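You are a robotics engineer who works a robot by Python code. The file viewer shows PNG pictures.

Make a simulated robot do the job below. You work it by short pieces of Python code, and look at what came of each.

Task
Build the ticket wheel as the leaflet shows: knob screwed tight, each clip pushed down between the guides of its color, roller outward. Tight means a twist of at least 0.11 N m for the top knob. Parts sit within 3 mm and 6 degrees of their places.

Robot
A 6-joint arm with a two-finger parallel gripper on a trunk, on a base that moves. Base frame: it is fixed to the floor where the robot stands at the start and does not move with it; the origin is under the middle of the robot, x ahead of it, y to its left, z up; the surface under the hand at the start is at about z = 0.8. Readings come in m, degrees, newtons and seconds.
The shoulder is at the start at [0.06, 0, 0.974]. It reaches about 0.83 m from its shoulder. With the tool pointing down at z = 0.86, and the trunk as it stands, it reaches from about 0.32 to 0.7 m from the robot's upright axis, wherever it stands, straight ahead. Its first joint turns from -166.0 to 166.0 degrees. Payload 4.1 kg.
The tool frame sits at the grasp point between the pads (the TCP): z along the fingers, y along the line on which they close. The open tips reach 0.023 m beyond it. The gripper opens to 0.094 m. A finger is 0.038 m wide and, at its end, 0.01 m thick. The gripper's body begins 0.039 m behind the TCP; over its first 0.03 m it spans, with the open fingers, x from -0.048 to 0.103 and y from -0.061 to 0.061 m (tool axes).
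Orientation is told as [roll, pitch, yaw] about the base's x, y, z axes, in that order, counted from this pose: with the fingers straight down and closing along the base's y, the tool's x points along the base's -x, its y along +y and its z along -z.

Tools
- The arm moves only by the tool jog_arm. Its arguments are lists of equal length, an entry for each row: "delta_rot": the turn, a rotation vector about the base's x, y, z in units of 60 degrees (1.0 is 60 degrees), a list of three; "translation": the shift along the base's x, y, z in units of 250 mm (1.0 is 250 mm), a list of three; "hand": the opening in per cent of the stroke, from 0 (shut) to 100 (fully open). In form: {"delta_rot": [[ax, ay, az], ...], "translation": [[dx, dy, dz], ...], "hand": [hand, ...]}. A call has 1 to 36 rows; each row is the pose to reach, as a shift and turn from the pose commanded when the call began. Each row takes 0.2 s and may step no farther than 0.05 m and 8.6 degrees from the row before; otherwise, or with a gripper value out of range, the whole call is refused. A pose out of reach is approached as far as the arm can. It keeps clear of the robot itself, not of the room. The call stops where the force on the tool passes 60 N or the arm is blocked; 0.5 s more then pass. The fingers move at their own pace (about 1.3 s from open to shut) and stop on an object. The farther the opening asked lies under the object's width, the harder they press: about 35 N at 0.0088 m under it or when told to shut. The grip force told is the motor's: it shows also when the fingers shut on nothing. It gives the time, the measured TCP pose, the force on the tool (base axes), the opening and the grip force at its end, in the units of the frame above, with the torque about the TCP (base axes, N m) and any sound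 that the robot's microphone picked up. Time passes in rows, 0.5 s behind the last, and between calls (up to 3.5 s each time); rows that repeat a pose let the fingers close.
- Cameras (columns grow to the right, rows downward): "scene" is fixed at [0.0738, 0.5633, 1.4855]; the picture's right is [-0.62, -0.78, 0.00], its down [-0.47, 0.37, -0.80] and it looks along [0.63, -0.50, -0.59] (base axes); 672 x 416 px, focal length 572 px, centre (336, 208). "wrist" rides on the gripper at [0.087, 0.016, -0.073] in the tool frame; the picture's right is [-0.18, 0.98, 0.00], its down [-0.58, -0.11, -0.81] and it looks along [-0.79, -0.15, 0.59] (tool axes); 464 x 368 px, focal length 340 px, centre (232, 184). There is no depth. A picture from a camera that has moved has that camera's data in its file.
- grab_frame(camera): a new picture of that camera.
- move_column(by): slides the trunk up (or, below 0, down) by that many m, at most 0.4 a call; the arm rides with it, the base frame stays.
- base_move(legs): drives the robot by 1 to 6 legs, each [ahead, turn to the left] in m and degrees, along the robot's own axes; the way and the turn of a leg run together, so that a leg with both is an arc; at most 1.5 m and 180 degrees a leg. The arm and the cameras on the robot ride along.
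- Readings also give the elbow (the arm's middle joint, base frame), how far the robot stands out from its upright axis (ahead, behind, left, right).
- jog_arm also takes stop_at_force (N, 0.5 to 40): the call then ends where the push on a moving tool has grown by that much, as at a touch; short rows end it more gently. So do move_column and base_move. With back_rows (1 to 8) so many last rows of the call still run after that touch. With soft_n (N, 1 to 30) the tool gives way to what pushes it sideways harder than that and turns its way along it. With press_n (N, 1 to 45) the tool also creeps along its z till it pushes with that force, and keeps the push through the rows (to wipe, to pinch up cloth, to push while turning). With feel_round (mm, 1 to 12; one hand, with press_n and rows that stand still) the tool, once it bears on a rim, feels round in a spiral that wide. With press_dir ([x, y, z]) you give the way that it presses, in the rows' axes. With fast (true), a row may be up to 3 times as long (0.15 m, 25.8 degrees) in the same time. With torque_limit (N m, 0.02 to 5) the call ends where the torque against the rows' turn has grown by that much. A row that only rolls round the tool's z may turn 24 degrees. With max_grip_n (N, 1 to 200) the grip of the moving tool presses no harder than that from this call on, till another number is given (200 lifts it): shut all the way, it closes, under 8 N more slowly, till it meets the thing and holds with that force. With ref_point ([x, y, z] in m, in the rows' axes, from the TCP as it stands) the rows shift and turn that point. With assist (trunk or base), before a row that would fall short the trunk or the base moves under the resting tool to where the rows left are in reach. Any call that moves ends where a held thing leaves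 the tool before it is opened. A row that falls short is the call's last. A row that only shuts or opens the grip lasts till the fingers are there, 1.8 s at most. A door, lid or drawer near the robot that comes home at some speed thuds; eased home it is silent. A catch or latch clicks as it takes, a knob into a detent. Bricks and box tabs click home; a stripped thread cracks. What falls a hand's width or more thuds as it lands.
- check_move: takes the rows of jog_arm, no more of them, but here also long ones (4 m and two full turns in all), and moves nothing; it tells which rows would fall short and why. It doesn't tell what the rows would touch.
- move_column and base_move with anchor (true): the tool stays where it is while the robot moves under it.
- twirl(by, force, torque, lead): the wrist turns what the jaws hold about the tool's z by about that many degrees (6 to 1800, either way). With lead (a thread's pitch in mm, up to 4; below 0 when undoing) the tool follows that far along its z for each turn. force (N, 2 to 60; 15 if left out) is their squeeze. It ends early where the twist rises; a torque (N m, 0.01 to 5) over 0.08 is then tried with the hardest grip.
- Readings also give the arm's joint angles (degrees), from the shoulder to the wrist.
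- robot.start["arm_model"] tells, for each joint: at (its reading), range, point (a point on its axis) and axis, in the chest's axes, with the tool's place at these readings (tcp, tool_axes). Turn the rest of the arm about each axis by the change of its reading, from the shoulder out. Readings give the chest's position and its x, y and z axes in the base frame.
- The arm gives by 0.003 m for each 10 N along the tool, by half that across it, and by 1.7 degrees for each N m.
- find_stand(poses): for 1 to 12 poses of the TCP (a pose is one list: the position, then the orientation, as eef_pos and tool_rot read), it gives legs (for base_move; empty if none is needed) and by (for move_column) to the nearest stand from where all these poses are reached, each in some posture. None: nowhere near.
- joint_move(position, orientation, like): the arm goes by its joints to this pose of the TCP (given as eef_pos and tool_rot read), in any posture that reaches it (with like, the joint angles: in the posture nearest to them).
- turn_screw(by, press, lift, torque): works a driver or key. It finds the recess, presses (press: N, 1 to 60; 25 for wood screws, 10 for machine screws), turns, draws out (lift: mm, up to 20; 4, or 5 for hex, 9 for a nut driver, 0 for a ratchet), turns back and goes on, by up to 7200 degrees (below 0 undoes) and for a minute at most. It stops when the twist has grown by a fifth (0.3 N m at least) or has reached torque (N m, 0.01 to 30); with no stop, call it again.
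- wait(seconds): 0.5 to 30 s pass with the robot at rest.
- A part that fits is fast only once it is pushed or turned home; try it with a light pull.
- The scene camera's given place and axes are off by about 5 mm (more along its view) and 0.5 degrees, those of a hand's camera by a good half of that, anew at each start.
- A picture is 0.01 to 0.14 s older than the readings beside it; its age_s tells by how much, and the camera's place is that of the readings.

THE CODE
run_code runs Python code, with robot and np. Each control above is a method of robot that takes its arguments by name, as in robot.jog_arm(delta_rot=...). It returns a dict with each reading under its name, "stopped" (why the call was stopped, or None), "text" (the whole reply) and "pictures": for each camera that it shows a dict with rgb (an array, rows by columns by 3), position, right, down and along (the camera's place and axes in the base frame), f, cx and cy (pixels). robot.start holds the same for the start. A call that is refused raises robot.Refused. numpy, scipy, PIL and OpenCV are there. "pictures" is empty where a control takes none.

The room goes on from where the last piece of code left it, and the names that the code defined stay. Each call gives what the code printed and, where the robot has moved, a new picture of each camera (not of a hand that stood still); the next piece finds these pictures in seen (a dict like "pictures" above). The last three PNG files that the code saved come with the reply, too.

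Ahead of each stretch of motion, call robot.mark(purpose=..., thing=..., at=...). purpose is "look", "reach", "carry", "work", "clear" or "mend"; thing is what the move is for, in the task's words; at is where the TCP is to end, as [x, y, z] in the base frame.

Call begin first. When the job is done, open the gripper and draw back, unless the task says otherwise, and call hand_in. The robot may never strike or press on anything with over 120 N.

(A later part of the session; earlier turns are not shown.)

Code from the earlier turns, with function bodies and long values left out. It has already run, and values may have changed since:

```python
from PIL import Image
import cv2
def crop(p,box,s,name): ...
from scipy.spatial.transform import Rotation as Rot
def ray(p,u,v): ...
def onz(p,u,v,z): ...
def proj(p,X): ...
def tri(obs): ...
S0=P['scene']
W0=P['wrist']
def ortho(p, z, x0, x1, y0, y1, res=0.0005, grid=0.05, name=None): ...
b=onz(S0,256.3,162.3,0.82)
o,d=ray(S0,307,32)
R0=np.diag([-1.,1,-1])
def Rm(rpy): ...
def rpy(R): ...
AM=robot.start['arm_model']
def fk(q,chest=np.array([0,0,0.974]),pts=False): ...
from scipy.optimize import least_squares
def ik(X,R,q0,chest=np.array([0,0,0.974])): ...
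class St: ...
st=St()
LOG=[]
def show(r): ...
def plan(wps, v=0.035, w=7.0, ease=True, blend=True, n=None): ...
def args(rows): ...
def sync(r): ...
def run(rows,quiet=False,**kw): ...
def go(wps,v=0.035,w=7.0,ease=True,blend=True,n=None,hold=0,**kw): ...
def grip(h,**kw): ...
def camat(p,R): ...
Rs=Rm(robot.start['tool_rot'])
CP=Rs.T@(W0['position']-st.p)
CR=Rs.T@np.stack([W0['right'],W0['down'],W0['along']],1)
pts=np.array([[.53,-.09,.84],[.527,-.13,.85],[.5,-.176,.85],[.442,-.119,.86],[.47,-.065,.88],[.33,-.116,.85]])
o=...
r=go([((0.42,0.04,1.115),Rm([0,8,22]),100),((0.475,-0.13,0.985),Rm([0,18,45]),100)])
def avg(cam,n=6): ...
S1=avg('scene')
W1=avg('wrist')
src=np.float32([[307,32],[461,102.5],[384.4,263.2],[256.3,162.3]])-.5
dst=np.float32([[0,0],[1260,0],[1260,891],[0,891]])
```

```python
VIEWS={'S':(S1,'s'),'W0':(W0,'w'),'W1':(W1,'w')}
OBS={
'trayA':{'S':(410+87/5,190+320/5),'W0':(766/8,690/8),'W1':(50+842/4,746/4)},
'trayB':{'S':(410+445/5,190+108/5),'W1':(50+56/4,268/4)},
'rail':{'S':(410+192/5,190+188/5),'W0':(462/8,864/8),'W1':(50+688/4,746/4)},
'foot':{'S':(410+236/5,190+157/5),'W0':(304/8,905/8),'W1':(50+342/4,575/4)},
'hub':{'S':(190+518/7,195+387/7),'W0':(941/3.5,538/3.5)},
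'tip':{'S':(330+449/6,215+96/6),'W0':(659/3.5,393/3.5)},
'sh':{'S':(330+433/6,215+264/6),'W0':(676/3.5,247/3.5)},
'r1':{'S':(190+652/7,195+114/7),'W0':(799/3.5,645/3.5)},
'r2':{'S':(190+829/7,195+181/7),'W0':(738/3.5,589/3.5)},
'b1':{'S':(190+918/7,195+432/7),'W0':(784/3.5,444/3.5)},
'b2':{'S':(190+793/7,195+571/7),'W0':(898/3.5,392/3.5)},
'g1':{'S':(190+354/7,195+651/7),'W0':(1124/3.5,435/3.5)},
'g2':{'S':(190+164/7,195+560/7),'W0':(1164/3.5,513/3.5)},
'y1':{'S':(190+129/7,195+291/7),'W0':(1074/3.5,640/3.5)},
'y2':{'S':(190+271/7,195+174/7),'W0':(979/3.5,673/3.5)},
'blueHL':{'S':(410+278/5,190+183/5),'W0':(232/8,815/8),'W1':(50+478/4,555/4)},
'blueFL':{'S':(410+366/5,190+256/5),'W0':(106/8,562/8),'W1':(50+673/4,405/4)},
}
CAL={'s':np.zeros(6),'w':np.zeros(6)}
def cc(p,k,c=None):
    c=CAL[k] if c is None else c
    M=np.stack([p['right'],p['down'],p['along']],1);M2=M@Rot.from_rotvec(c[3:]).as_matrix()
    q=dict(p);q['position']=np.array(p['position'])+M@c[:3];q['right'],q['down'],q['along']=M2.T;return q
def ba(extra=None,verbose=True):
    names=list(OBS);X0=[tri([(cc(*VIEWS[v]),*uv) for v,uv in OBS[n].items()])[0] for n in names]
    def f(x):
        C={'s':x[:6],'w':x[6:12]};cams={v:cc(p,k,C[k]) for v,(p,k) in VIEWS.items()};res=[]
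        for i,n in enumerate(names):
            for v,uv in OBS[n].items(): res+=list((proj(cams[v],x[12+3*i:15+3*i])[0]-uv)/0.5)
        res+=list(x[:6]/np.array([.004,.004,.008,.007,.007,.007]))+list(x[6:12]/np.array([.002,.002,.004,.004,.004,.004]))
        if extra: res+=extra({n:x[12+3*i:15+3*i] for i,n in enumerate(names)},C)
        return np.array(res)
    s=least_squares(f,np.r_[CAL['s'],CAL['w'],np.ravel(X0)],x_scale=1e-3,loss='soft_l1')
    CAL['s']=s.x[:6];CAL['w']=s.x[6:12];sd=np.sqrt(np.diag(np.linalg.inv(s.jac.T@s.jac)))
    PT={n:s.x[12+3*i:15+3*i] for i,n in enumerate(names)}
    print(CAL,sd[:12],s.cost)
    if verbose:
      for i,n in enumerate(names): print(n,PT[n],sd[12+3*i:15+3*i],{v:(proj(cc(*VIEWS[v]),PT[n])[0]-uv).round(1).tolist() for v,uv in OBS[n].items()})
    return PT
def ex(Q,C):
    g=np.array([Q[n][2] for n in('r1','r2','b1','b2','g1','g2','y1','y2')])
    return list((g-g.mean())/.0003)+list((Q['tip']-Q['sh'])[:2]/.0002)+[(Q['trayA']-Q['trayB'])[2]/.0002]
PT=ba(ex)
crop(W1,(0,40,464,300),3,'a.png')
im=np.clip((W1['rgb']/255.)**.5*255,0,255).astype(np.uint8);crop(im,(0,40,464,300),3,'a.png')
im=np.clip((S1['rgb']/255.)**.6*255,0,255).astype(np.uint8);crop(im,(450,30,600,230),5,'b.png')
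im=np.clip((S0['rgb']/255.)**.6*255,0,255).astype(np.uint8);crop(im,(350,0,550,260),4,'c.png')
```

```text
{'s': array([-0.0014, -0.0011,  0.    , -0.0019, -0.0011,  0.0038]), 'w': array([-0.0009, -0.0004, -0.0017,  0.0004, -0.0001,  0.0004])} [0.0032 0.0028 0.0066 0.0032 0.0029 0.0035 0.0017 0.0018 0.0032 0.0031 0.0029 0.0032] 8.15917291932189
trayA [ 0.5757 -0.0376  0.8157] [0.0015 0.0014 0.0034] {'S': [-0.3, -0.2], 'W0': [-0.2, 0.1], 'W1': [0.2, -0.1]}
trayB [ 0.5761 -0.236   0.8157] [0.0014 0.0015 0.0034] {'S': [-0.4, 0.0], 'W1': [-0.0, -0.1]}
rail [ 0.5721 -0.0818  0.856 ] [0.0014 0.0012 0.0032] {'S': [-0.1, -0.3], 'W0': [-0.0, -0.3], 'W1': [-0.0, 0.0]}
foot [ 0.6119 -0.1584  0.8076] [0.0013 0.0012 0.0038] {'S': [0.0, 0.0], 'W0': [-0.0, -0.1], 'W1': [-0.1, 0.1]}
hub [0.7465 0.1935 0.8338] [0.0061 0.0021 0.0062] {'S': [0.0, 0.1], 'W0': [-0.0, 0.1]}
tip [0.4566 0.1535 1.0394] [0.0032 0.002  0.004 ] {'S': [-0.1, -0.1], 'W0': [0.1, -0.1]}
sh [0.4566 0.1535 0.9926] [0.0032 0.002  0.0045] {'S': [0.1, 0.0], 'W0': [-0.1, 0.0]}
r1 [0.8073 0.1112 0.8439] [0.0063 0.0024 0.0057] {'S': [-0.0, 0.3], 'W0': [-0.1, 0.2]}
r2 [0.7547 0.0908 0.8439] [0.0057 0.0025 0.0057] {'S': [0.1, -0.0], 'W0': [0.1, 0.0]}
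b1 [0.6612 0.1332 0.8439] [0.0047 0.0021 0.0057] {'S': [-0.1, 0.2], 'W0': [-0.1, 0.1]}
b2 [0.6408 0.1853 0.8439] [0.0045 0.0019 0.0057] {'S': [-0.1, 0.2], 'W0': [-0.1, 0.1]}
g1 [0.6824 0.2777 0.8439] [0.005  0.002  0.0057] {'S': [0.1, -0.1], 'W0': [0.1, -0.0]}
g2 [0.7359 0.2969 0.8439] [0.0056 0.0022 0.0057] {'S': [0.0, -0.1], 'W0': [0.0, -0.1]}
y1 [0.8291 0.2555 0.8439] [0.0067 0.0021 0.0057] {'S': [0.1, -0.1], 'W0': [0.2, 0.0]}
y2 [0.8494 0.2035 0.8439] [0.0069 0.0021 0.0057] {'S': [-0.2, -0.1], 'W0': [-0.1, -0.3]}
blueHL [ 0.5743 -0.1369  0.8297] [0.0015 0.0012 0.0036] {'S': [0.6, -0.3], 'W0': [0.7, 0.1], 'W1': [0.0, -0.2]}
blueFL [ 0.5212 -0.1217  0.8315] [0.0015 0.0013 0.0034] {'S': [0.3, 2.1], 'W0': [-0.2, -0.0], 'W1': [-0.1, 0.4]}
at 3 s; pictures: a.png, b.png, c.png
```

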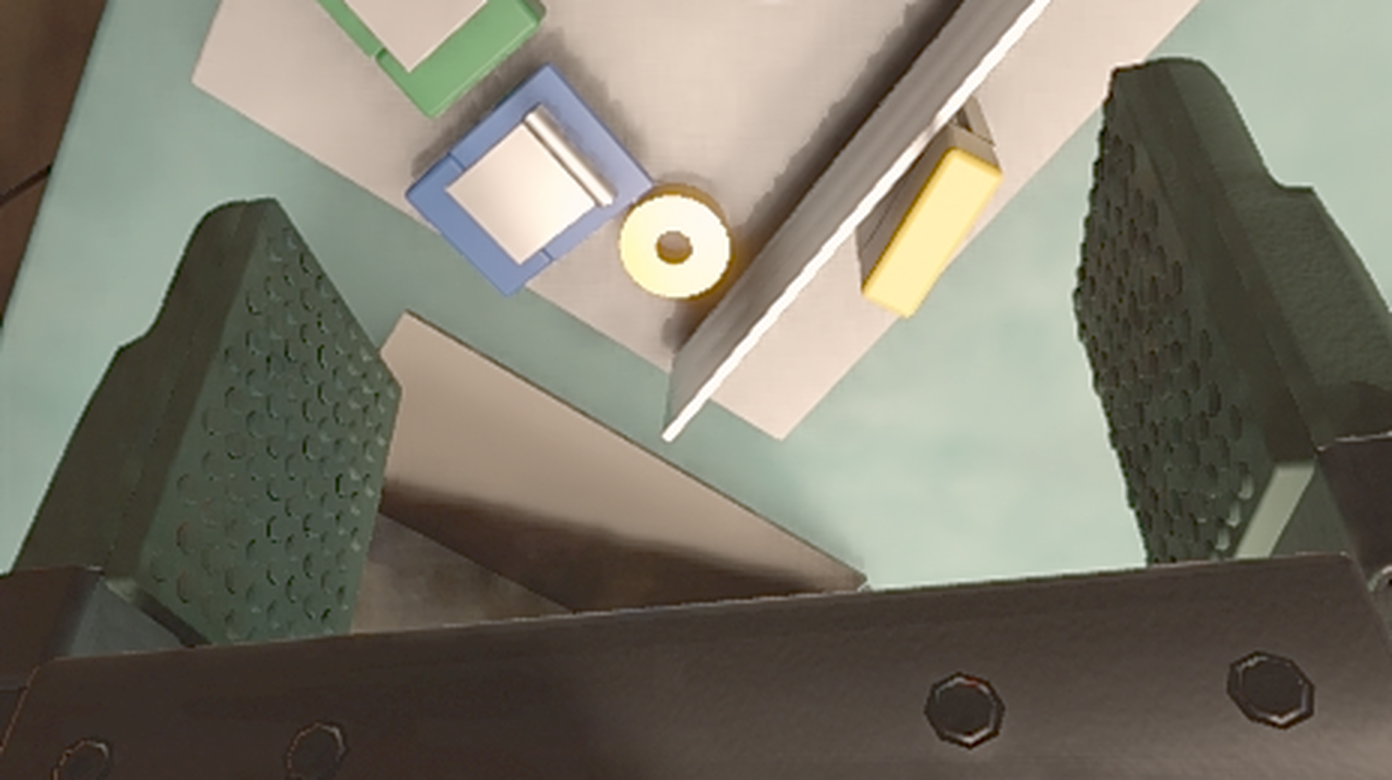

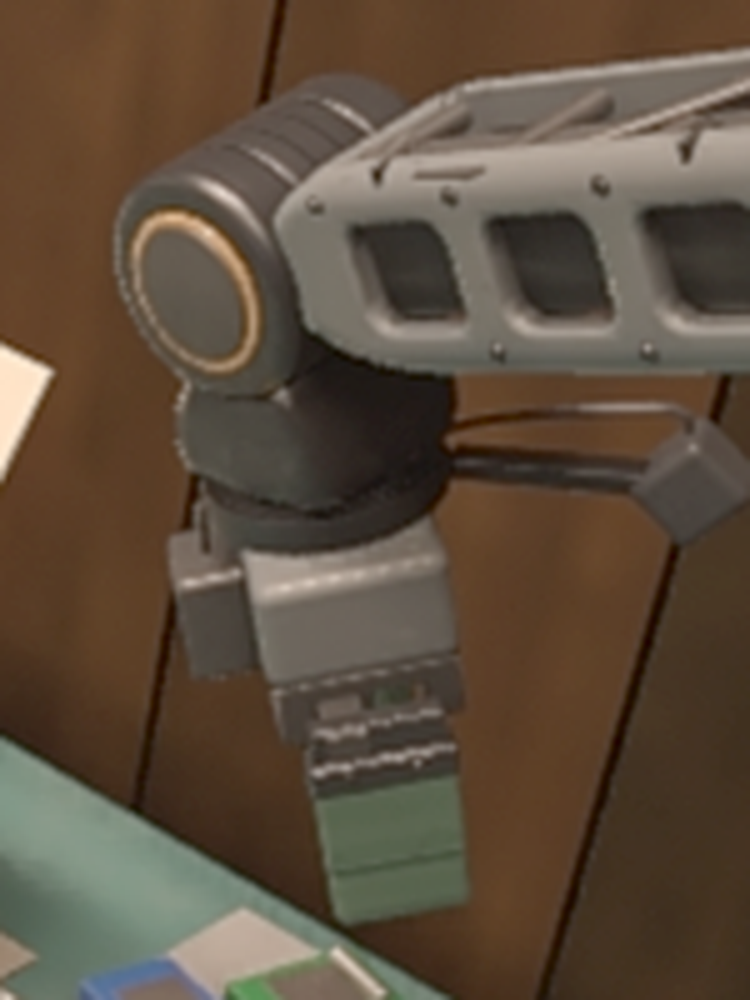

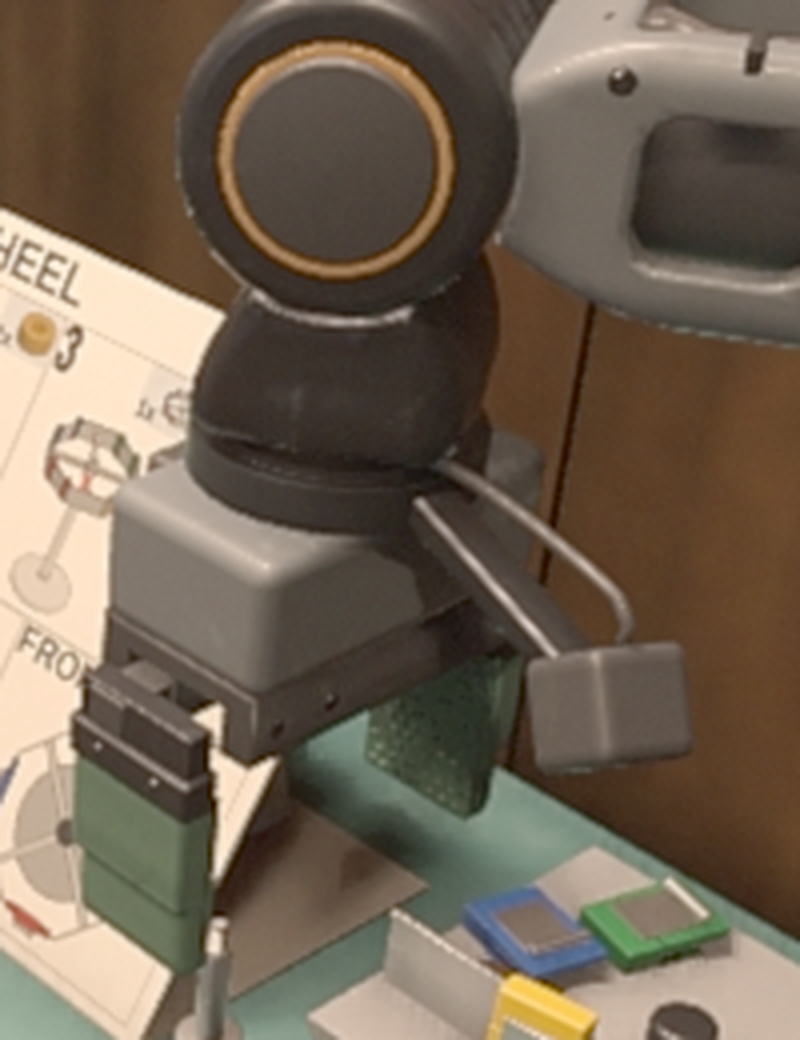

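```python
p1=np.array(r['eef_pos']);R1=Rm(r['tool_rot']);p0=np.array(robot.start['eef_pos'])
tips=np.array([[.019,-.0468,.023],[-.019,-.0468,.023],[.019,.0468,.023],[-.019,.0468,.023]])
print(proj(W1,p1+tips@R1.T));print(proj(cc(W1,'w'),p1+tips@R1.T))
print('obs',[(91.7,106.7),(134,168.3),(371,63.3),(358,138.3)])
print(R1.T@(W1['position']-p1),CP)
def toolcam(c=None): return cc(camat(np.zeros(3),np.eye(3)),'w',c)
for c in (np.zeros(6),CAL['w']):
  for (u,v),y in zip([(91.7,106.7),(134,168.3),(371,63.3),(358,138.3)],[-.0468,-.0468,.0468,.0468]):
    o,d=ray(toolcam(c),u,v);print(o+d*(y-o[1])/d[1])
to=np.array([[.019,.055,.023],[-.019,.055,.023],[.019,-.0468,.023],[-.019,-.0468,.023]])
print((proj(cc(S1,'s'),p1+to@R1.T)-[450,30])*5,(proj(cc(S1,'s'),p0+to@Rs.T)-[350,0])*4)
ortho(cc(W1,'w'),0.8285,0.43,0.63,-0.26,-0.02,res=0.0002,grid=0.02,name='c.png')
```

```text
[[ 92.1566  94.1943]
 [135.5433 161.6232]
 [364.723   50.7673]
 [352.89   134.485 ]]
[[ 96.6608  96.6563]
 [138.6827 162.847 ]
 [365.3934  54.1164]
 [353.6007 136.0769]]
obs [(91.7, 106.7), (134, 168.3), (371, 63.3), (358, 138.3)]
[ 0.0874  0.0169 -0.0747] [ 0.0878  0.0175 -0.0739]
[ 0.0168 -0.0468  0.0196]
[-0.0195 -0.0468  0.0202]
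[0.021  0.0468 0.0146]
[-0.0122  0.0468  0.0153]
[ 0.0192 -0.0468  0.0181]
[-0.0167 -0.0468  0.0186]
[0.0214 0.0468 0.0156]
[-0.0125  0.0468  0.0164]
[[470.3798 906.3675]
 [340.1224 929.0575]
 [416.807  722.279 ]
 [298.2598 745.05  ]] [[184.1227 985.8753]
 [ 82.5033 911.0549]
 [460.204  832.5499]
 [356.3249 769.4121]]
at 3 s; pictures: c.png
```

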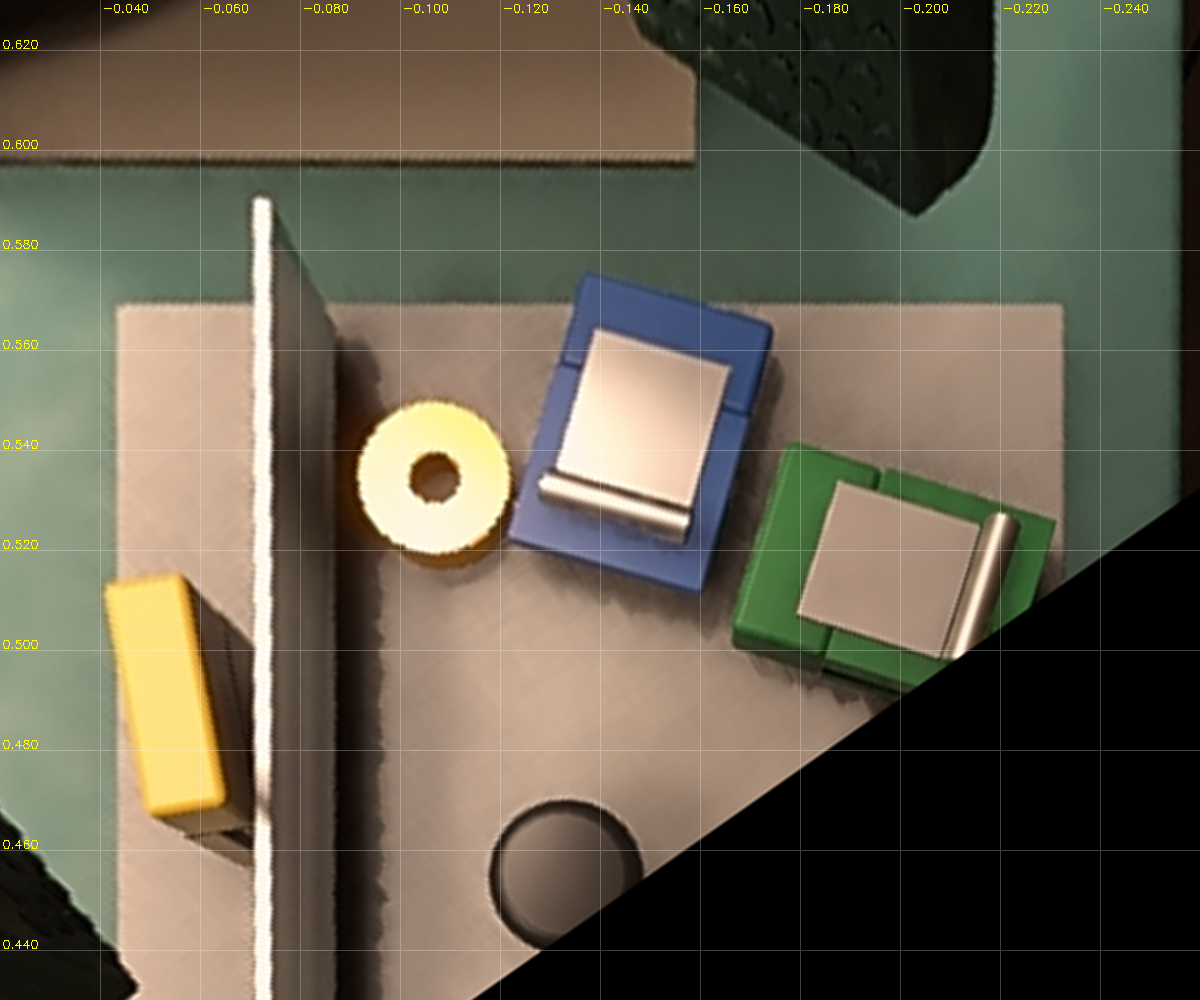

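```python
CP=np.array([.087,.016,-.073])
robot.mark(purpose='reach',thing='brass spacer',at=[0.534,-0.107,0.84])
r=go([((0.53,-0.108,0.925),Rm([0,0,88]),48),((0.534,-0.107,0.893),Rm([0,0,90]),46)])
W2=avg('wrist');S2=avg('scene');r2=r
crop(W2,(0,0,464,260),3,'a.png')
ortho(cc(W2,'w'),0.8285,0.45,0.62,-0.16,0.02,res=0.0002,grid=0.02,name='c.png')
```

```text
time_s: 5.7 | eef_pos: [0.5339, -0.1066, 0.8941] | tool_rot: [0.1, -0.1, 90.0] | ft_force: [-0.1, 0.8, 0.1] | moment: [0.0, 0.01, 0.03] | finger_gap: 0.0426 | grip_force: 0.0 | joint angles: [12.7, 29.5, 0.0, 94.2, 0.1, 56.4, -102.8] | joints allow a turn about the tool's z of: [270.0, -70.0] | robot x, y, heading: [-0.0007, -0.0002, -0.2] | chest position: [0.0005, 0.0006, 0.9744]
at 6 s; pictures: scene, wrist, a.png, c.png
```

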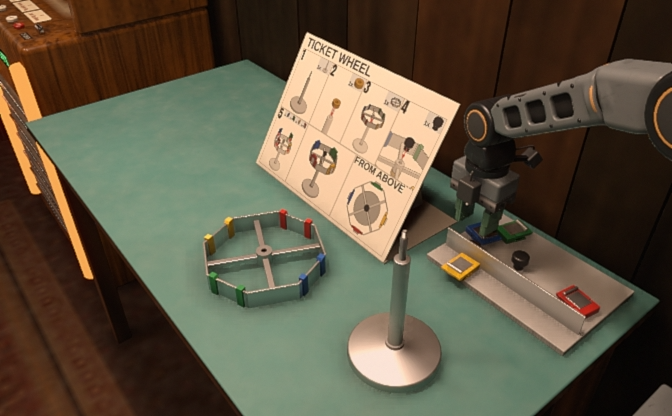

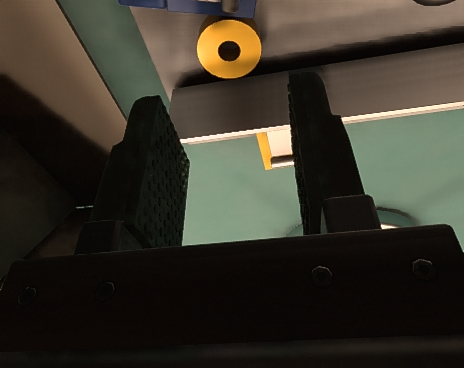

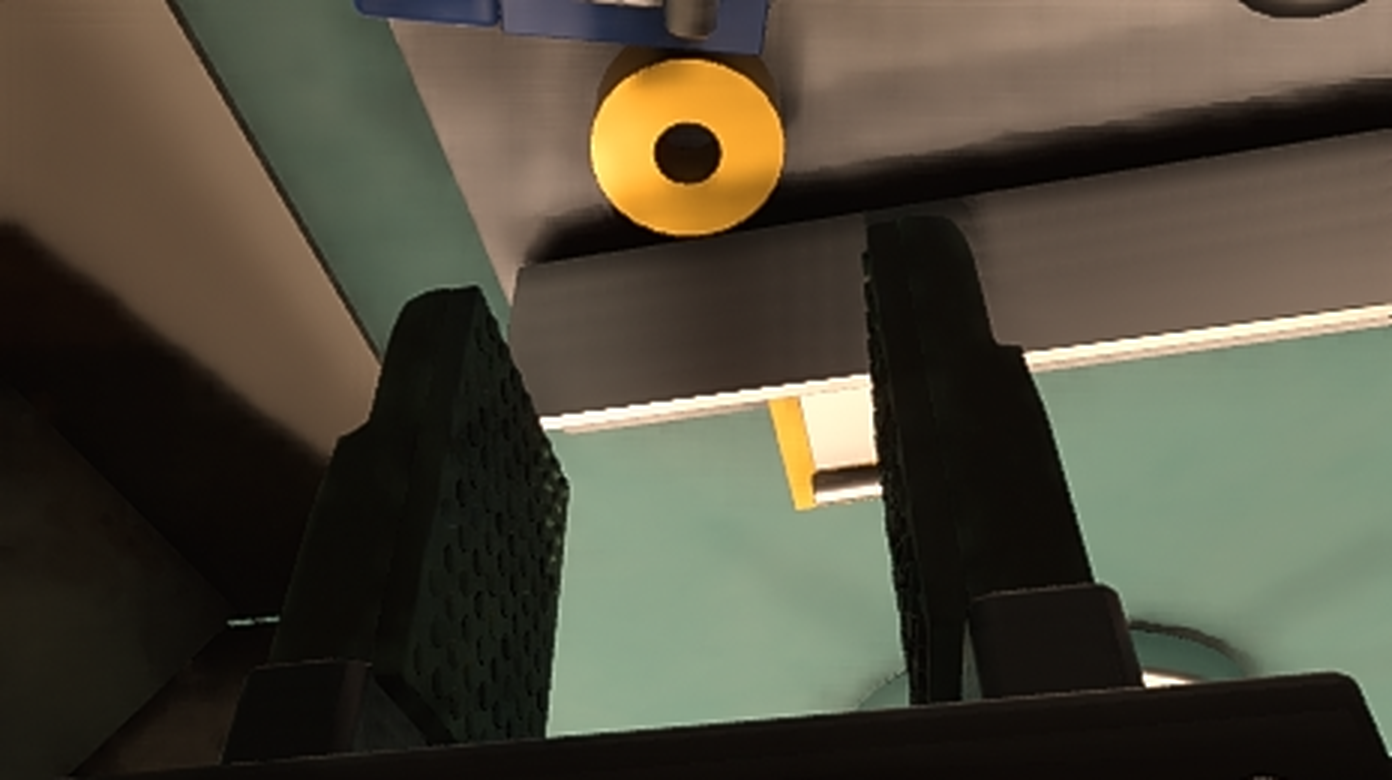

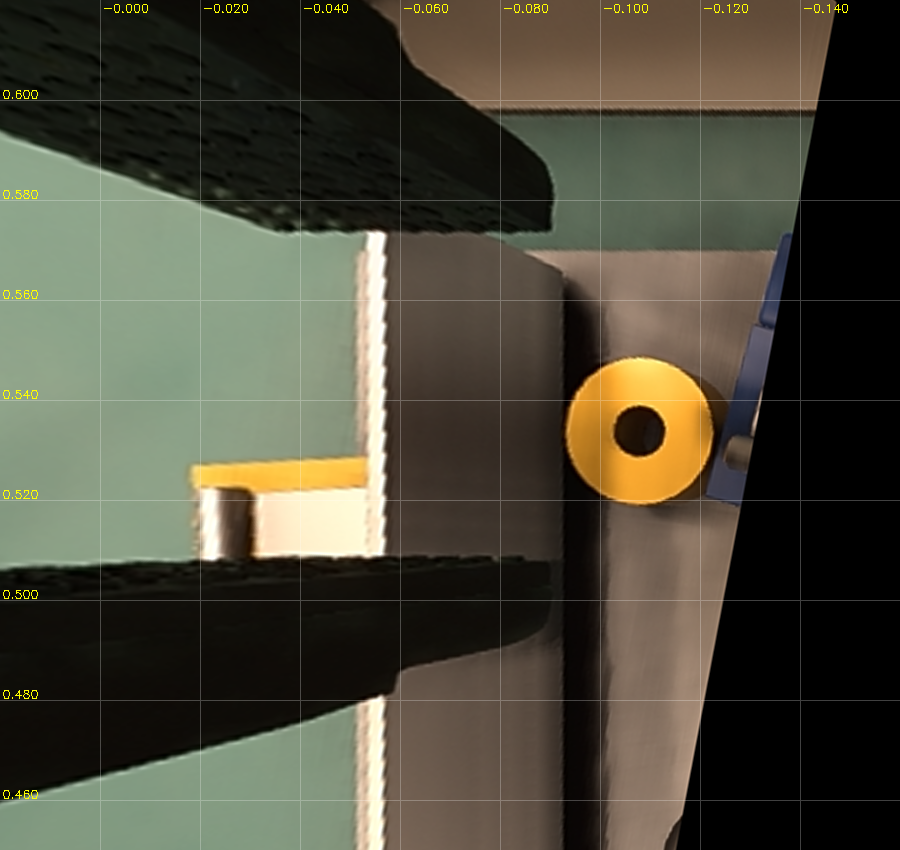

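```python
print(r2['text'])
VIEWS['W2']=(W2,'w')
OBS['ytop']={'S':(410+385/5,190+301/5),'W1':(50+1044/4,470/4)}
OBS['spacer']={'W1':(50+700/4,489/4),'W2':(687.5/3,153/3)}
OBS['railb']={'W1':(50+700/4,634/4),'W2':(518/3,266/3)}
OBS['blueFL']={'W0':(106/8,562/8),'W1':(50+673/4,405/4),'W2':(763/3,54/3)}
TIPS=[((91.7,106.7),1,-.0468),((134,168.3),-1,-.0468),((371,63.3),1,.0468),((476/3,287/3),1,-.0213),((569/3,482/3),-1,-.0213),((867/3,225/3),1,.0213)]
def tipres(C,v=False):
    T=toolcam(C['w']);res=[]
    def f(x): return np.ravel([proj(T,[s*x[0],y+np.sign(y)*x[2],x[1]])[0]-uv for uv,s,y in TIPS]).tolist()+[x[2]/.001]
    x=np.array([.018,.02,0.])
    for it in range(3):
        f0=np.array(f(x));J=np.stack([(np.array(f(x+1e-6*e))-f0)/1e-6 for e in np.eye(3)],1);x=x-np.linalg.lstsq(J,f0,rcond=None)[0]
    if v: print('tips',x,np.round(f(x),1))
    return list(np.array(f(x))/1.5)
ex2=lambda Q,C: ex(Q,C)+tipres(C)
PT=ba(ex2);tipres(CAL,True)
print(Rm(r2['tool_rot']).T@(W2['position']-r2['eef_pos']))
crop(S2,(410,190,650,370),5,'b.png')
```

```text
time_s: 5.7
eef_pos: [0.5339, -0.1066, 0.8941]
tool_rot: [0.1, -0.1, 90.0]
ft_force: [-0.1, 0.8, 0.1]
moment: [0.0, 0.01, 0.03]
finger_gap: 0.0426
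grip_force: 0.0
joint angles: [12.7, 29.5, 0.0, 94.2, 0.1, 56.4, -102.8]
elbow: [0.2393, -0.0414, 1.2298]
joints allow a turn about the tool's z of: [270.0, -70.0]
trunk travel left (down, up): [-0.404, 0.186]
robot x, y, heading: [-0.0007, -0.0002, -0.2]
stands out: [0.582, 0.255, 0.276, 0.268]
chest position: [0.0005, 0.0006, 0.9744]
chest axes: [[1.0, 0.0, 0.0], [0.0, 1.0, 0.0], [0.0, 0.0, 1.0]]
{'s': array([-0.0022,  0.    , -0.0002, -0.0042,  0.0002,  0.003 ]), 'w': array([ 0.0007, -0.003 ,  0.0001,  0.0026, -0.0037,  0.0007])} [0.003  0.0026 0.0063 0.0028 0.0028 0.0031 0.0005 0.0017 0.0012 0.0029 0.0029 0.0024] 9.557980284648501
trayA [ 0.5747 -0.0381  0.8115] [0.0008 0.0009 0.0022] {'S': [-0.3, -0.1], 'W0': [-0.2, 0.2], 'W1': [0.2, -0.1]}
trayB [ 0.575  -0.2371  0.8115] [0.0009 0.001  0.0022] {'S': [-0.4, 0.0], 'W1': [-0.0, -0.1]}
rail [ 0.571  -0.0822  0.852 ] [0.0008 0.0008 0.0021] {'S': [-0.2, -0.2], 'W0': [-0.1, -0.2], 'W1': [-0.0, 0.0]}
foot [ 0.6108 -0.1592  0.8034] [0.001  0.0008 0.0027] {'S': [0.0, 0.0], 'W0': [0.0, 0.0], 'W1': [-0.0, 0.0]}
hub [0.7468 0.1931 0.8286] [0.0055 0.0017 0.0051] {'S': [0.0, 0.1], 'W0': [-0.0, 0.1]}
tip [0.4548 0.1549 1.0376] [0.0026 0.001  0.0031] {'S': [-0.1, -0.1], 'W0': [0.0, -0.0]}
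sh [0.4548 0.1549 0.9911] [0.0026 0.001  0.0037] {'S': [0.0, -0.1], 'W0': [-0.0, -0.1]}
r1 [0.8077 0.1104 0.8387] [0.0058 0.002  0.0045] {'S': [0.0, 0.3], 'W0': [-0.0, 0.2]}
r2 [0.755  0.09   0.8387] [0.0051 0.0021 0.0045] {'S': [0.1, -0.0], 'W0': [0.1, 0.1]}
b1 [0.6614 0.1327 0.8388] [0.0041 0.0016 0.0045] {'S': [-0.1, 0.3], 'W0': [-0.2, 0.1]}
b2 [0.641  0.185  0.8388] [0.0039 0.0014 0.0045] {'S': [-0.2, 0.3], 'W0': [-0.3, 0.1]}
g1 [0.6828 0.2776 0.8387] [0.0043 0.0017 0.0045] {'S': [0.0, -0.1], 'W0': [0.0, -0.1]}
g2 [0.7365 0.2968 0.8387] [0.005  0.0019 0.0045] {'S': [0.0, -0.1], 'W0': [0.0, -0.0]}
y1 [0.8296 0.2552 0.8387] [0.0061 0.0019 0.0045] {'S': [0.2, -0.1], 'W0': [0.3, 0.1]}
y2 [0.8499 0.203  0.8387] [0.0063 0.0018 0.0045] {'S': [-0.1, -0.2], 'W0': [-0.0, -0.2]}
blueHL [ 0.5731 -0.1375  0.8256] [0.0011 0.0008 0.0026] {'S': [0.6, -0.3], 'W0': [0.7, 0.2], 'W1': [0.1, -0.2]}
blueFL [ 0.5195 -0.1222  0.8273] [0.0004 0.0007 0.0022] {'W0': [-0.5, -0.4], 'W1': [0.1, -0.3], 'W2': [-0.3, 0.1]}
ytop [ 0.4768 -0.0713  0.8675] [0.0009 0.001  0.0023] {'S': [0.6, 0.4], 'W1': [-0.1, 0.2]}
spacer [ 0.533  -0.1072  0.8236] [0.0004 0.0007 0.0024] {'W1': [-0.0, -0.3], 'W2': [-0.1, 0.1]}
railb [ 0.5691 -0.084   0.8126] [0.0007 0.001  0.0026] {'W1': [-0.1, 0.6], 'W2': [0.2, -0.2]}
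tips [0.0179 0.0235 0.0009] [ 0.4 -0.6 -0.2 -0.1  0.3 -0.4  1.2 -0.1 -0.2  0.7  0.5  0.6  0.9]
[ 0.0868  0.0181 -0.0738]
at 6 s; pictures: b.png
```

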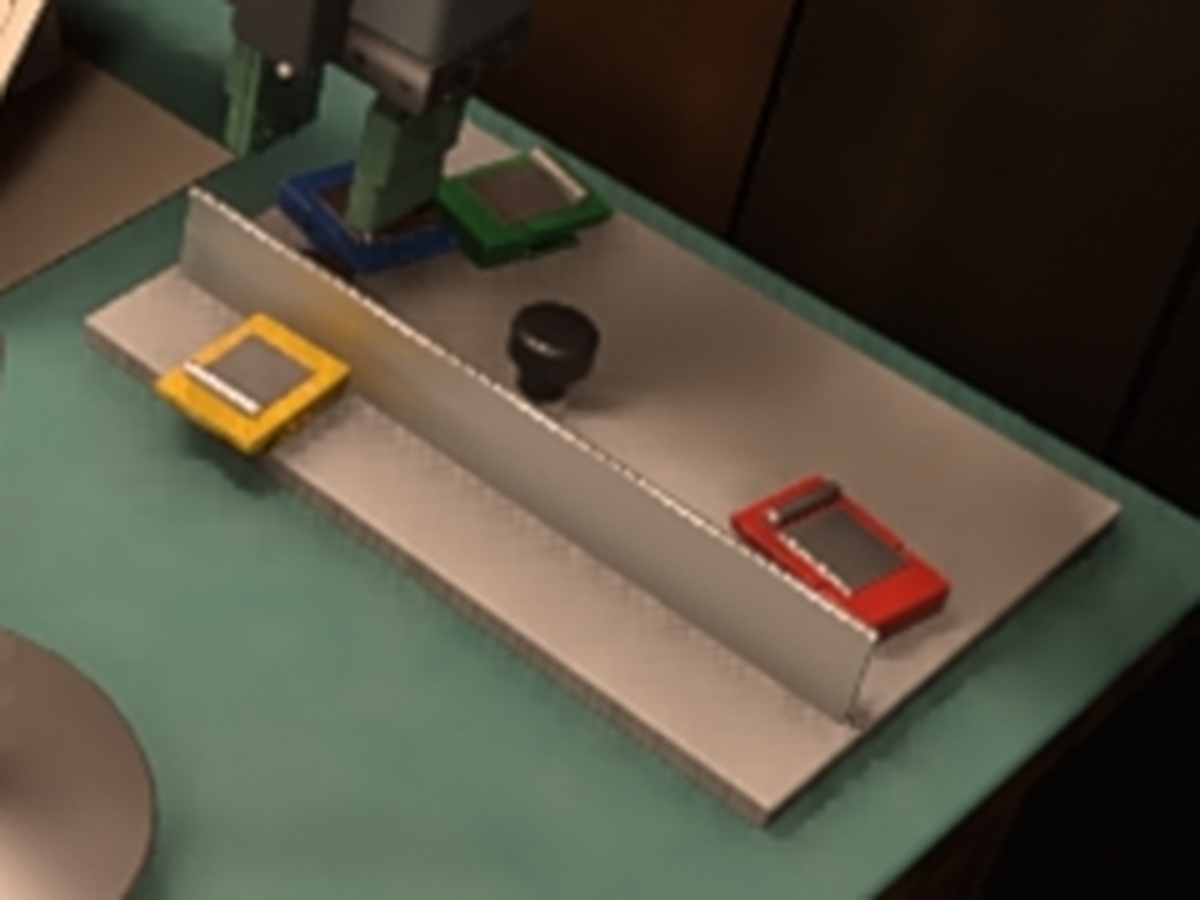

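```python
robot.mark(purpose='reach',thing='brass spacer',at=[0.533,-0.1072,0.8375])
r=go([((0.533,-0.1072,0.88),),((0.533,-0.1072,0.8375),)],v=0.012,stop_at_force=5)
if not r['stopped']:
    r=grip(0,max_grip_n=20)
W3=avg('wrist');r3=r
crop(W3,(80,20,400,260),4,'a.png')
```

```text
time_s: 8.6 | eef_pos: [0.5324, -0.1061, 0.8384] | tool_rot: [0.1, -0.1, 90.0] | ft_force: [0.4, -0.9, -0.7] | moment: [0.02, -0.01, 0.0] | finger_gap: 0.0426 | grip_force: 0.1 | joint angles: [12.7, 34.8, 0.0, 96.6, 0.1, 48.8, -102.8] | joints allow a turn about the tool's z of: [270.0, -70.0] | robot x, y, heading: [-0.0007, -0.0002, -0.2] | chest position: [0.0005, 0.0006, 0.9744]
time_s: 9.8 | eef_pos: [0.5325, -0.1061, 0.8382] | tool_rot: [0.1, -0.1, 90.0] | ft_force: [-0.4, 0.1, 0.1] | mean force: [-0.12, 0.0, 0.06] | moment: [0.03, 0.01, -0.01] | finger_gap: 0.0293 | grip_force: 20.2 | joint angles: [12.7, 34.8, 0.0, 96.5, 0.1, 48.8, -102.8] | joints allow a turn about the tool's z of: [270.0, -70.0] | robot x, y, heading: [-0.0007, -0.0002, -0.2] | chest position: [0.0005, 0.0006, 0.9744]
at 10 s; pictures: scene, wrist, a.png
```

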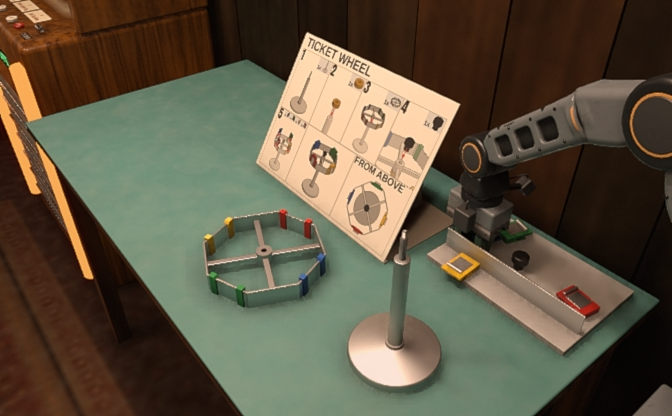

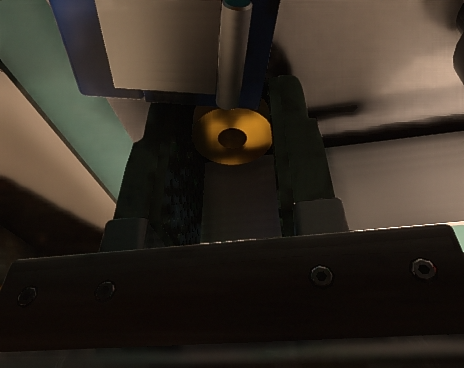

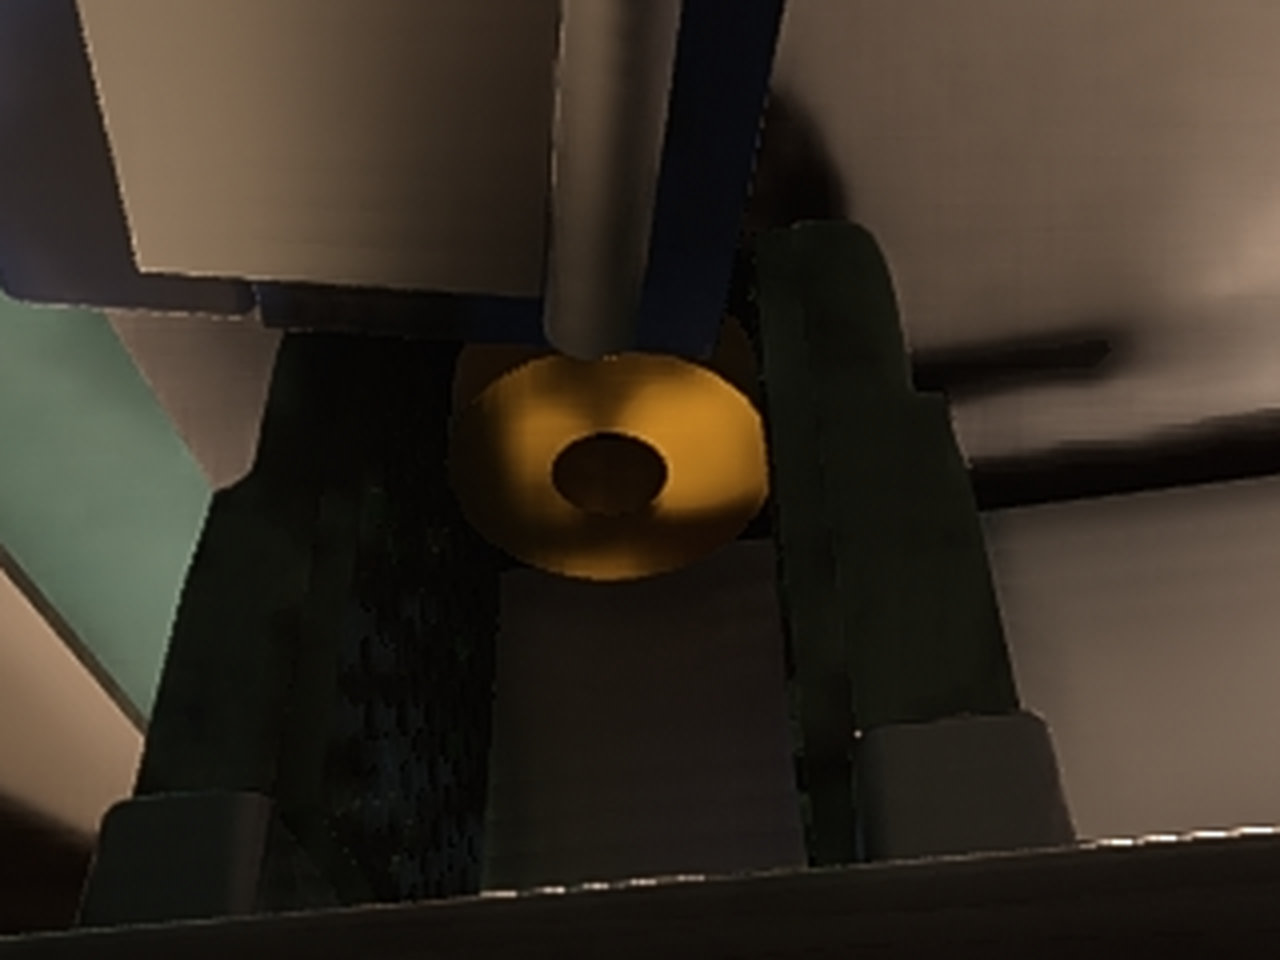

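```python
robot.mark(purpose='carry',thing='brass spacer onto the post',at=[0.4548,0.1549,1.018])
r=go([((0.533,-0.1068,0.90),),((0.51,-0.05,1.04),),((0.47,0.09,1.10),),((0.4548,0.1549,1.10),)],hold=1)
W4=avg('wrist');S4=avg('scene');r4=r
def gam(p,g=.6): return np.clip((p['rgb']/255.)**g*255,0,255).astype(np.uint8)
crop(gam(W4),(140,0,340,200),5,'a.png')
crop(gam(S4),(360,170,450,290),8,'b.png')
```

```text
time_s: 13.3 | eef_pos: [0.4556, 0.1537, 1.1003] | tool_rot: [0.1, -0.1, 89.9] | ft_force: [0.7, 0.0, -0.2] | moment: [0.0, 0.03, 0.0] | finger_gap: 0.0293 | grip_force: 20.6 | joint angles: [-21.3, 9.0, 0.0, 87.0, 0.1, 84.0, -68.7] | joints allow a turn about the tool's z of: [240.0, -100.0] | robot x, y, heading: [-0.0007, -0.0002, -0.2] | chest position: [0.0006, 0.0007, 0.9744]
at 13 s; pictures: scene, wrist, a.png, b.png
```

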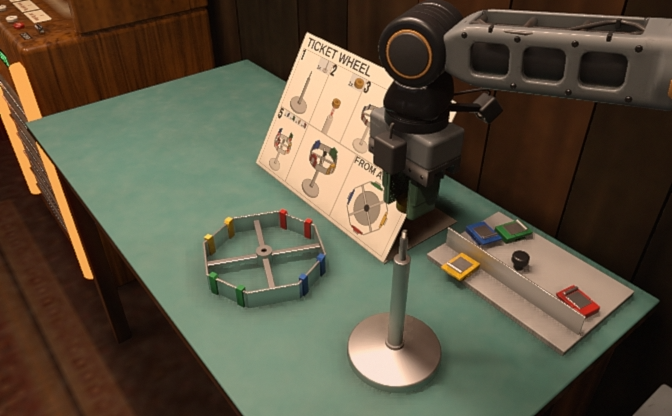

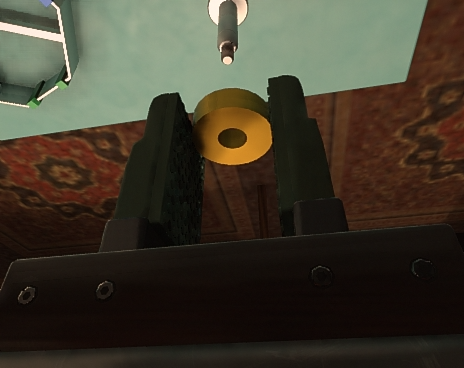

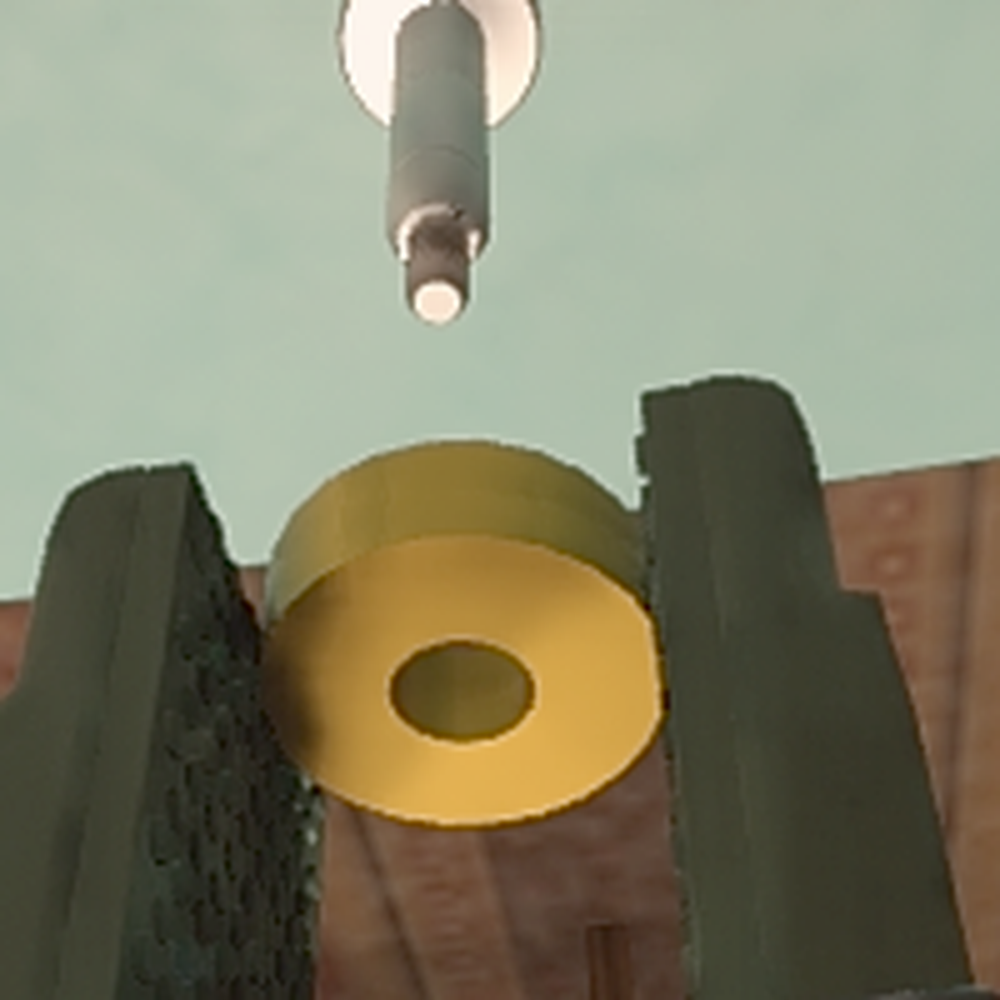

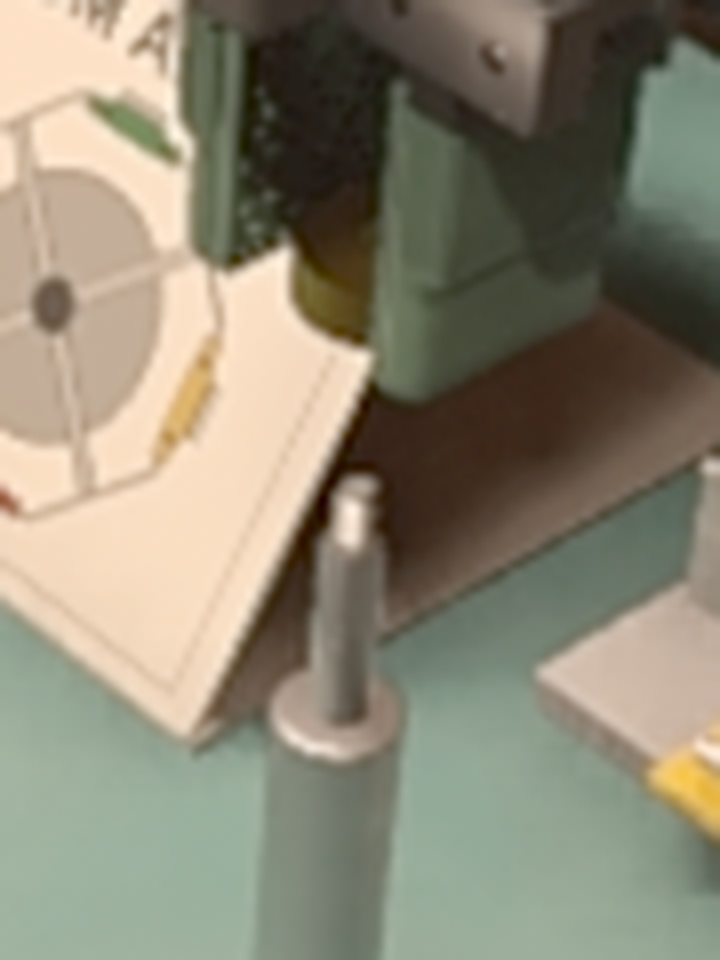

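```python
def mounts():
    L=[robot.start]+[x for x in LOG if 'wrist' in x['pictures']]
    A=np.array([Rm(x['tool_rot']).T@(x['pictures']['wrist']['position']-np.array(x['eef_pos'])) for x in L])
    B=Rot.from_matrix([Rm(x['tool_rot']).T@np.stack([x['pictures']['wrist'][k] for k in('right','down','along')],1) for x in L])
    return A,B
PAIRS=[(robot.start,W0),(LOG[0],W1),(r2,W2),(r3,W3),(r4,W4)]
A=np.array([Rm(x['tool_rot']).T@(w['position']-np.array(x['eef_pos'])) for x,w in PAIRS]);print(A)
B=Rot.from_matrix([Rm(x['tool_rot']).T@np.stack([w[k] for k in('right','down','along')],1) for x,w in PAIRS]);print(np.degrees((B*B.mean().inv()).as_rotvec()))
CP=A.mean(0);CR=B.mean().as_matrix()
VIEWS['W4']=(W4,'w');VIEWS['W3']=(W3,'w')
OBS['tip']['W4']=(140+437.5/5,302/5);OBS['sh']['W4']=(140+440/5,38/5)
OBS['tip']['S']=(360+356/8,170+487/8);OBS['sh']['S']=(360+338/8,170+712/8)
TIPS+=[((140+192/5,464/5),1,-.01465),((140+642/5,396/5),1,.01465)]
def ex3(Q,C):
    T=toolcam(C['w']);o,d=ray(T,140+463/5,692/5);X=o+d*(0.0146-o[2])/d[2]
    o,d=ray(cc(W3,'w',C['w']),80+610/4,20+474/4);Y=o+d*(Q['spacer'][2]-o[2])/d[2]
    return ex2(Q,C)+[X[1]/.0003,(Y-Q['spacer'])[1]/.0004]
PT=ba(ex3);tipres(CAL,True)
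def circ(p,c,rad,n=np.array([0,0,1.])):
    a=np.cross(n,[1,0.01,0]);a/=np.linalg.norm(a);b=np.cross(n,a);t=np.linspace(0,2*np.pi,73)[:,None]
    return proj(p,c+rad*(np.cos(t)*a+np.sin(t)*b))
c4=cc(W4,'w')
for z in (1.083,1.085,1.087,1.089):
    X=onz(c4,140+463/5,692/5,z);e=circ(c4,X,.015);print(z,X,(e.min(0)-[140,0])*5,(e.max(0)-[140,0])*5)
def tcp_of(w):
    M=np.stack([w[k] for k in('right','down','along')],1);R=Rot.from_matrix(M@CR.T).as_matrix();return w['position']-R@CP,R
print(tcp_of(W4)[0],rpy(tcp_of(W4)[1]),st.p)
```

```text
[[ 0.0878  0.0175 -0.0739]
 [ 0.0874  0.0169 -0.0747]
 [ 0.0868  0.0181 -0.0738]
 [ 0.0873  0.0175 -0.0725]
 [ 0.0872  0.0177 -0.074 ]]
[[ 0.1171 -0.1165 -0.0603]
 [-0.0048  0.0531 -0.0571]
 [-0.0754 -0.0007  0.0298]
 [ 0.0186  0.007   0.1347]
 [-0.0554  0.0571 -0.0472]]
{'s': array([-0.0014, -0.0003, -0.003 , -0.003 , -0.0018,  0.0025]), 'w': array([-0.0014, -0.0012, -0.0017,  0.0023,  0.0017,  0.0006])} [0.0018 0.0023 0.0059 0.0025 0.0024 0.0028 0.0003 0.0011 0.001  0.0023 0.0019 0.0021] 10.683601671494719
trayA [ 0.5756 -0.0376  0.8133] [0.0007 0.0007 0.0016] {'S': [-0.3, -0.2], 'W0': [-0.1, 0.2], 'W1': [0.2, -0.2]}
trayB [ 0.5761 -0.237   0.8133] [0.0007 0.0007 0.0017] {'S': [-0.3, 0.0], 'W1': [-0.0, -0.1]}
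rail [ 0.5721 -0.0819  0.8537] [0.0006 0.0006 0.0016] {'S': [-0.2, -0.2], 'W0': [-0.0, -0.1], 'W1': [0.0, -0.0]}
foot [ 0.6122 -0.1589  0.8048] [0.0009 0.0006 0.002 ] {'S': [-0.0, 0.1], 'W0': [-0.1, -0.0], 'W1': [-0.0, 0.1]}
hub [0.7477 0.1942 0.8303] [0.005  0.0013 0.0046] {'S': [0.0, 0.1], 'W0': [-0.0, 0.1]}
tip [0.4571 0.1533 1.0373] [0.0002 0.0003 0.0013] {'S': [0.1, -0.2], 'W0': [0.3, 0.3], 'W4': [0.2, -0.3]}
sh [0.4571 0.1532 0.9896] [0.0002 0.0003 0.0014] {'S': [-0.2, 0.1], 'W0': [-0.0, -0.0], 'W4': [0.0, 0.1]}
r1 [0.8089 0.1115 0.8405] [0.0052 0.0017 0.0039] {'S': [0.0, 0.3], 'W0': [-0.1, 0.3]}
r2 [0.7561 0.091  0.8405] [0.0046 0.0018 0.0039] {'S': [0.1, 0.0], 'W0': [0.1, 0.1]}
b1 [0.6622 0.1334 0.8405] [0.0036 0.0014 0.0039] {'S': [-0.1, 0.2], 'W0': [-0.1, 0.1]}
b2 [0.6416 0.1857 0.8405] [0.0034 0.0011 0.0039] {'S': [-0.1, 0.2], 'W0': [-0.2, 0.1]}
g1 [0.6834 0.2787 0.8405] [0.0038 0.0012 0.0039] {'S': [0.0, -0.2], 'W0': [0.1, -0.1]}
g2 [0.7372 0.2982 0.8405] [0.0044 0.0014 0.0039] {'S': [-0.0, -0.1], 'W0': [0.0, -0.1]}
y1 [0.8307 0.2567 0.8405] [0.0054 0.0014 0.0039] {'S': [0.2, -0.1], 'W0': [0.2, 0.1]}
y2 [0.8511 0.2044 0.8405] [0.0057 0.0014 0.0039] {'S': [-0.1, -0.1], 'W0': [-0.1, -0.2]}
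blueHL [ 0.5744 -0.1373  0.827 ] [0.0009 0.0006 0.002 ] {'S': [0.6, -0.2], 'W0': [0.6, 0.2], 'W1': [0.1, -0.2]}
blueFL [ 0.5207 -0.1222  0.8286] [0.0003 0.0005 0.0015] {'W0': [-0.4, -0.4], 'W1': [0.0, -0.2], 'W2': [-0.2, 0.1]}
ytop [ 0.4778 -0.0712  0.869 ] [0.0007 0.0007 0.0018] {'S': [0.5, 0.3], 'W1': [-0.1, 0.2]}
spacer [ 0.5345 -0.1065  0.8237] [0.0004 0.0007 0.0016] {'W1': [0.4, -0.3], 'W2': [-0.3, -0.3]}
railb [ 0.5706 -0.0834  0.8136] [0.0007 0.0009 0.0018] {'W1': [-0.1, 0.8], 'W2': [0.2, -0.2]}
tips [0.0181 0.0215 0.0012] [ 0.5 -0.6 -0.3  0.1 -1.3 -0.2  0.8  0.  -0.8  0.9  0.1  0.6 -0.7  0.1  0.6 -0.5  1.2]
1.083 [0.4558 0.1571 1.083 ] [266.4249 540.707 ] [659.6441 817.5004]
1.085 [0.4554 0.155  1.085 ] [261.989  536.9618] [664.0954 820.0707]
1.087 [0.455 0.153 1.087] [257.3483 533.0264] [668.7529 822.7485]
1.089 [0.4546 0.151  1.089 ] [252.4883 528.8858] [673.6314 825.5406]
[0.4553 0.1537 1.1004] [ 0.1554 -0.043  89.9473] [0.4548 0.1549 1.1   ]
at 13 s; pictures: none, as the robot has not moved
```

```python
robot.mark(purpose='carry',thing='brass spacer onto the post',at=[0.4574,0.1543,1.015])
r=go([((0.4574,0.1543,1.08),),((0.4574,0.1543,1.056),)],v=0.008,stop_at_force=4)
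W5=avg('wrist');r5=r
crop(gam(W5),(140,0,340,200),5,'a.png')
print(tcp_of(W5)[0])
```

```text
time_s: 15.5 | eef_pos: [0.458, 0.1543, 1.0561] | tool_rot: [0.1, -0.1, 90.0] | ft_force: [0.0, 0.5, -1.0] | moment: [0.01, -0.01, 0.01] | finger_gap: 0.0293 | grip_force: 20.4 | joint angles: [-21.2, 10.1, 0.0, 93.2, 0.1, 76.8, -68.8] | joints allow a turn about the tool's z of: [240.0, -100.0] | robot x, y, heading: [-0.0007, -0.0002, -0.2] | chest position: [0.0005, 0.0007, 0.9744]
[0.4571 0.1554 1.0568]
at 16 s; pictures: scene, wrist, a.png
```

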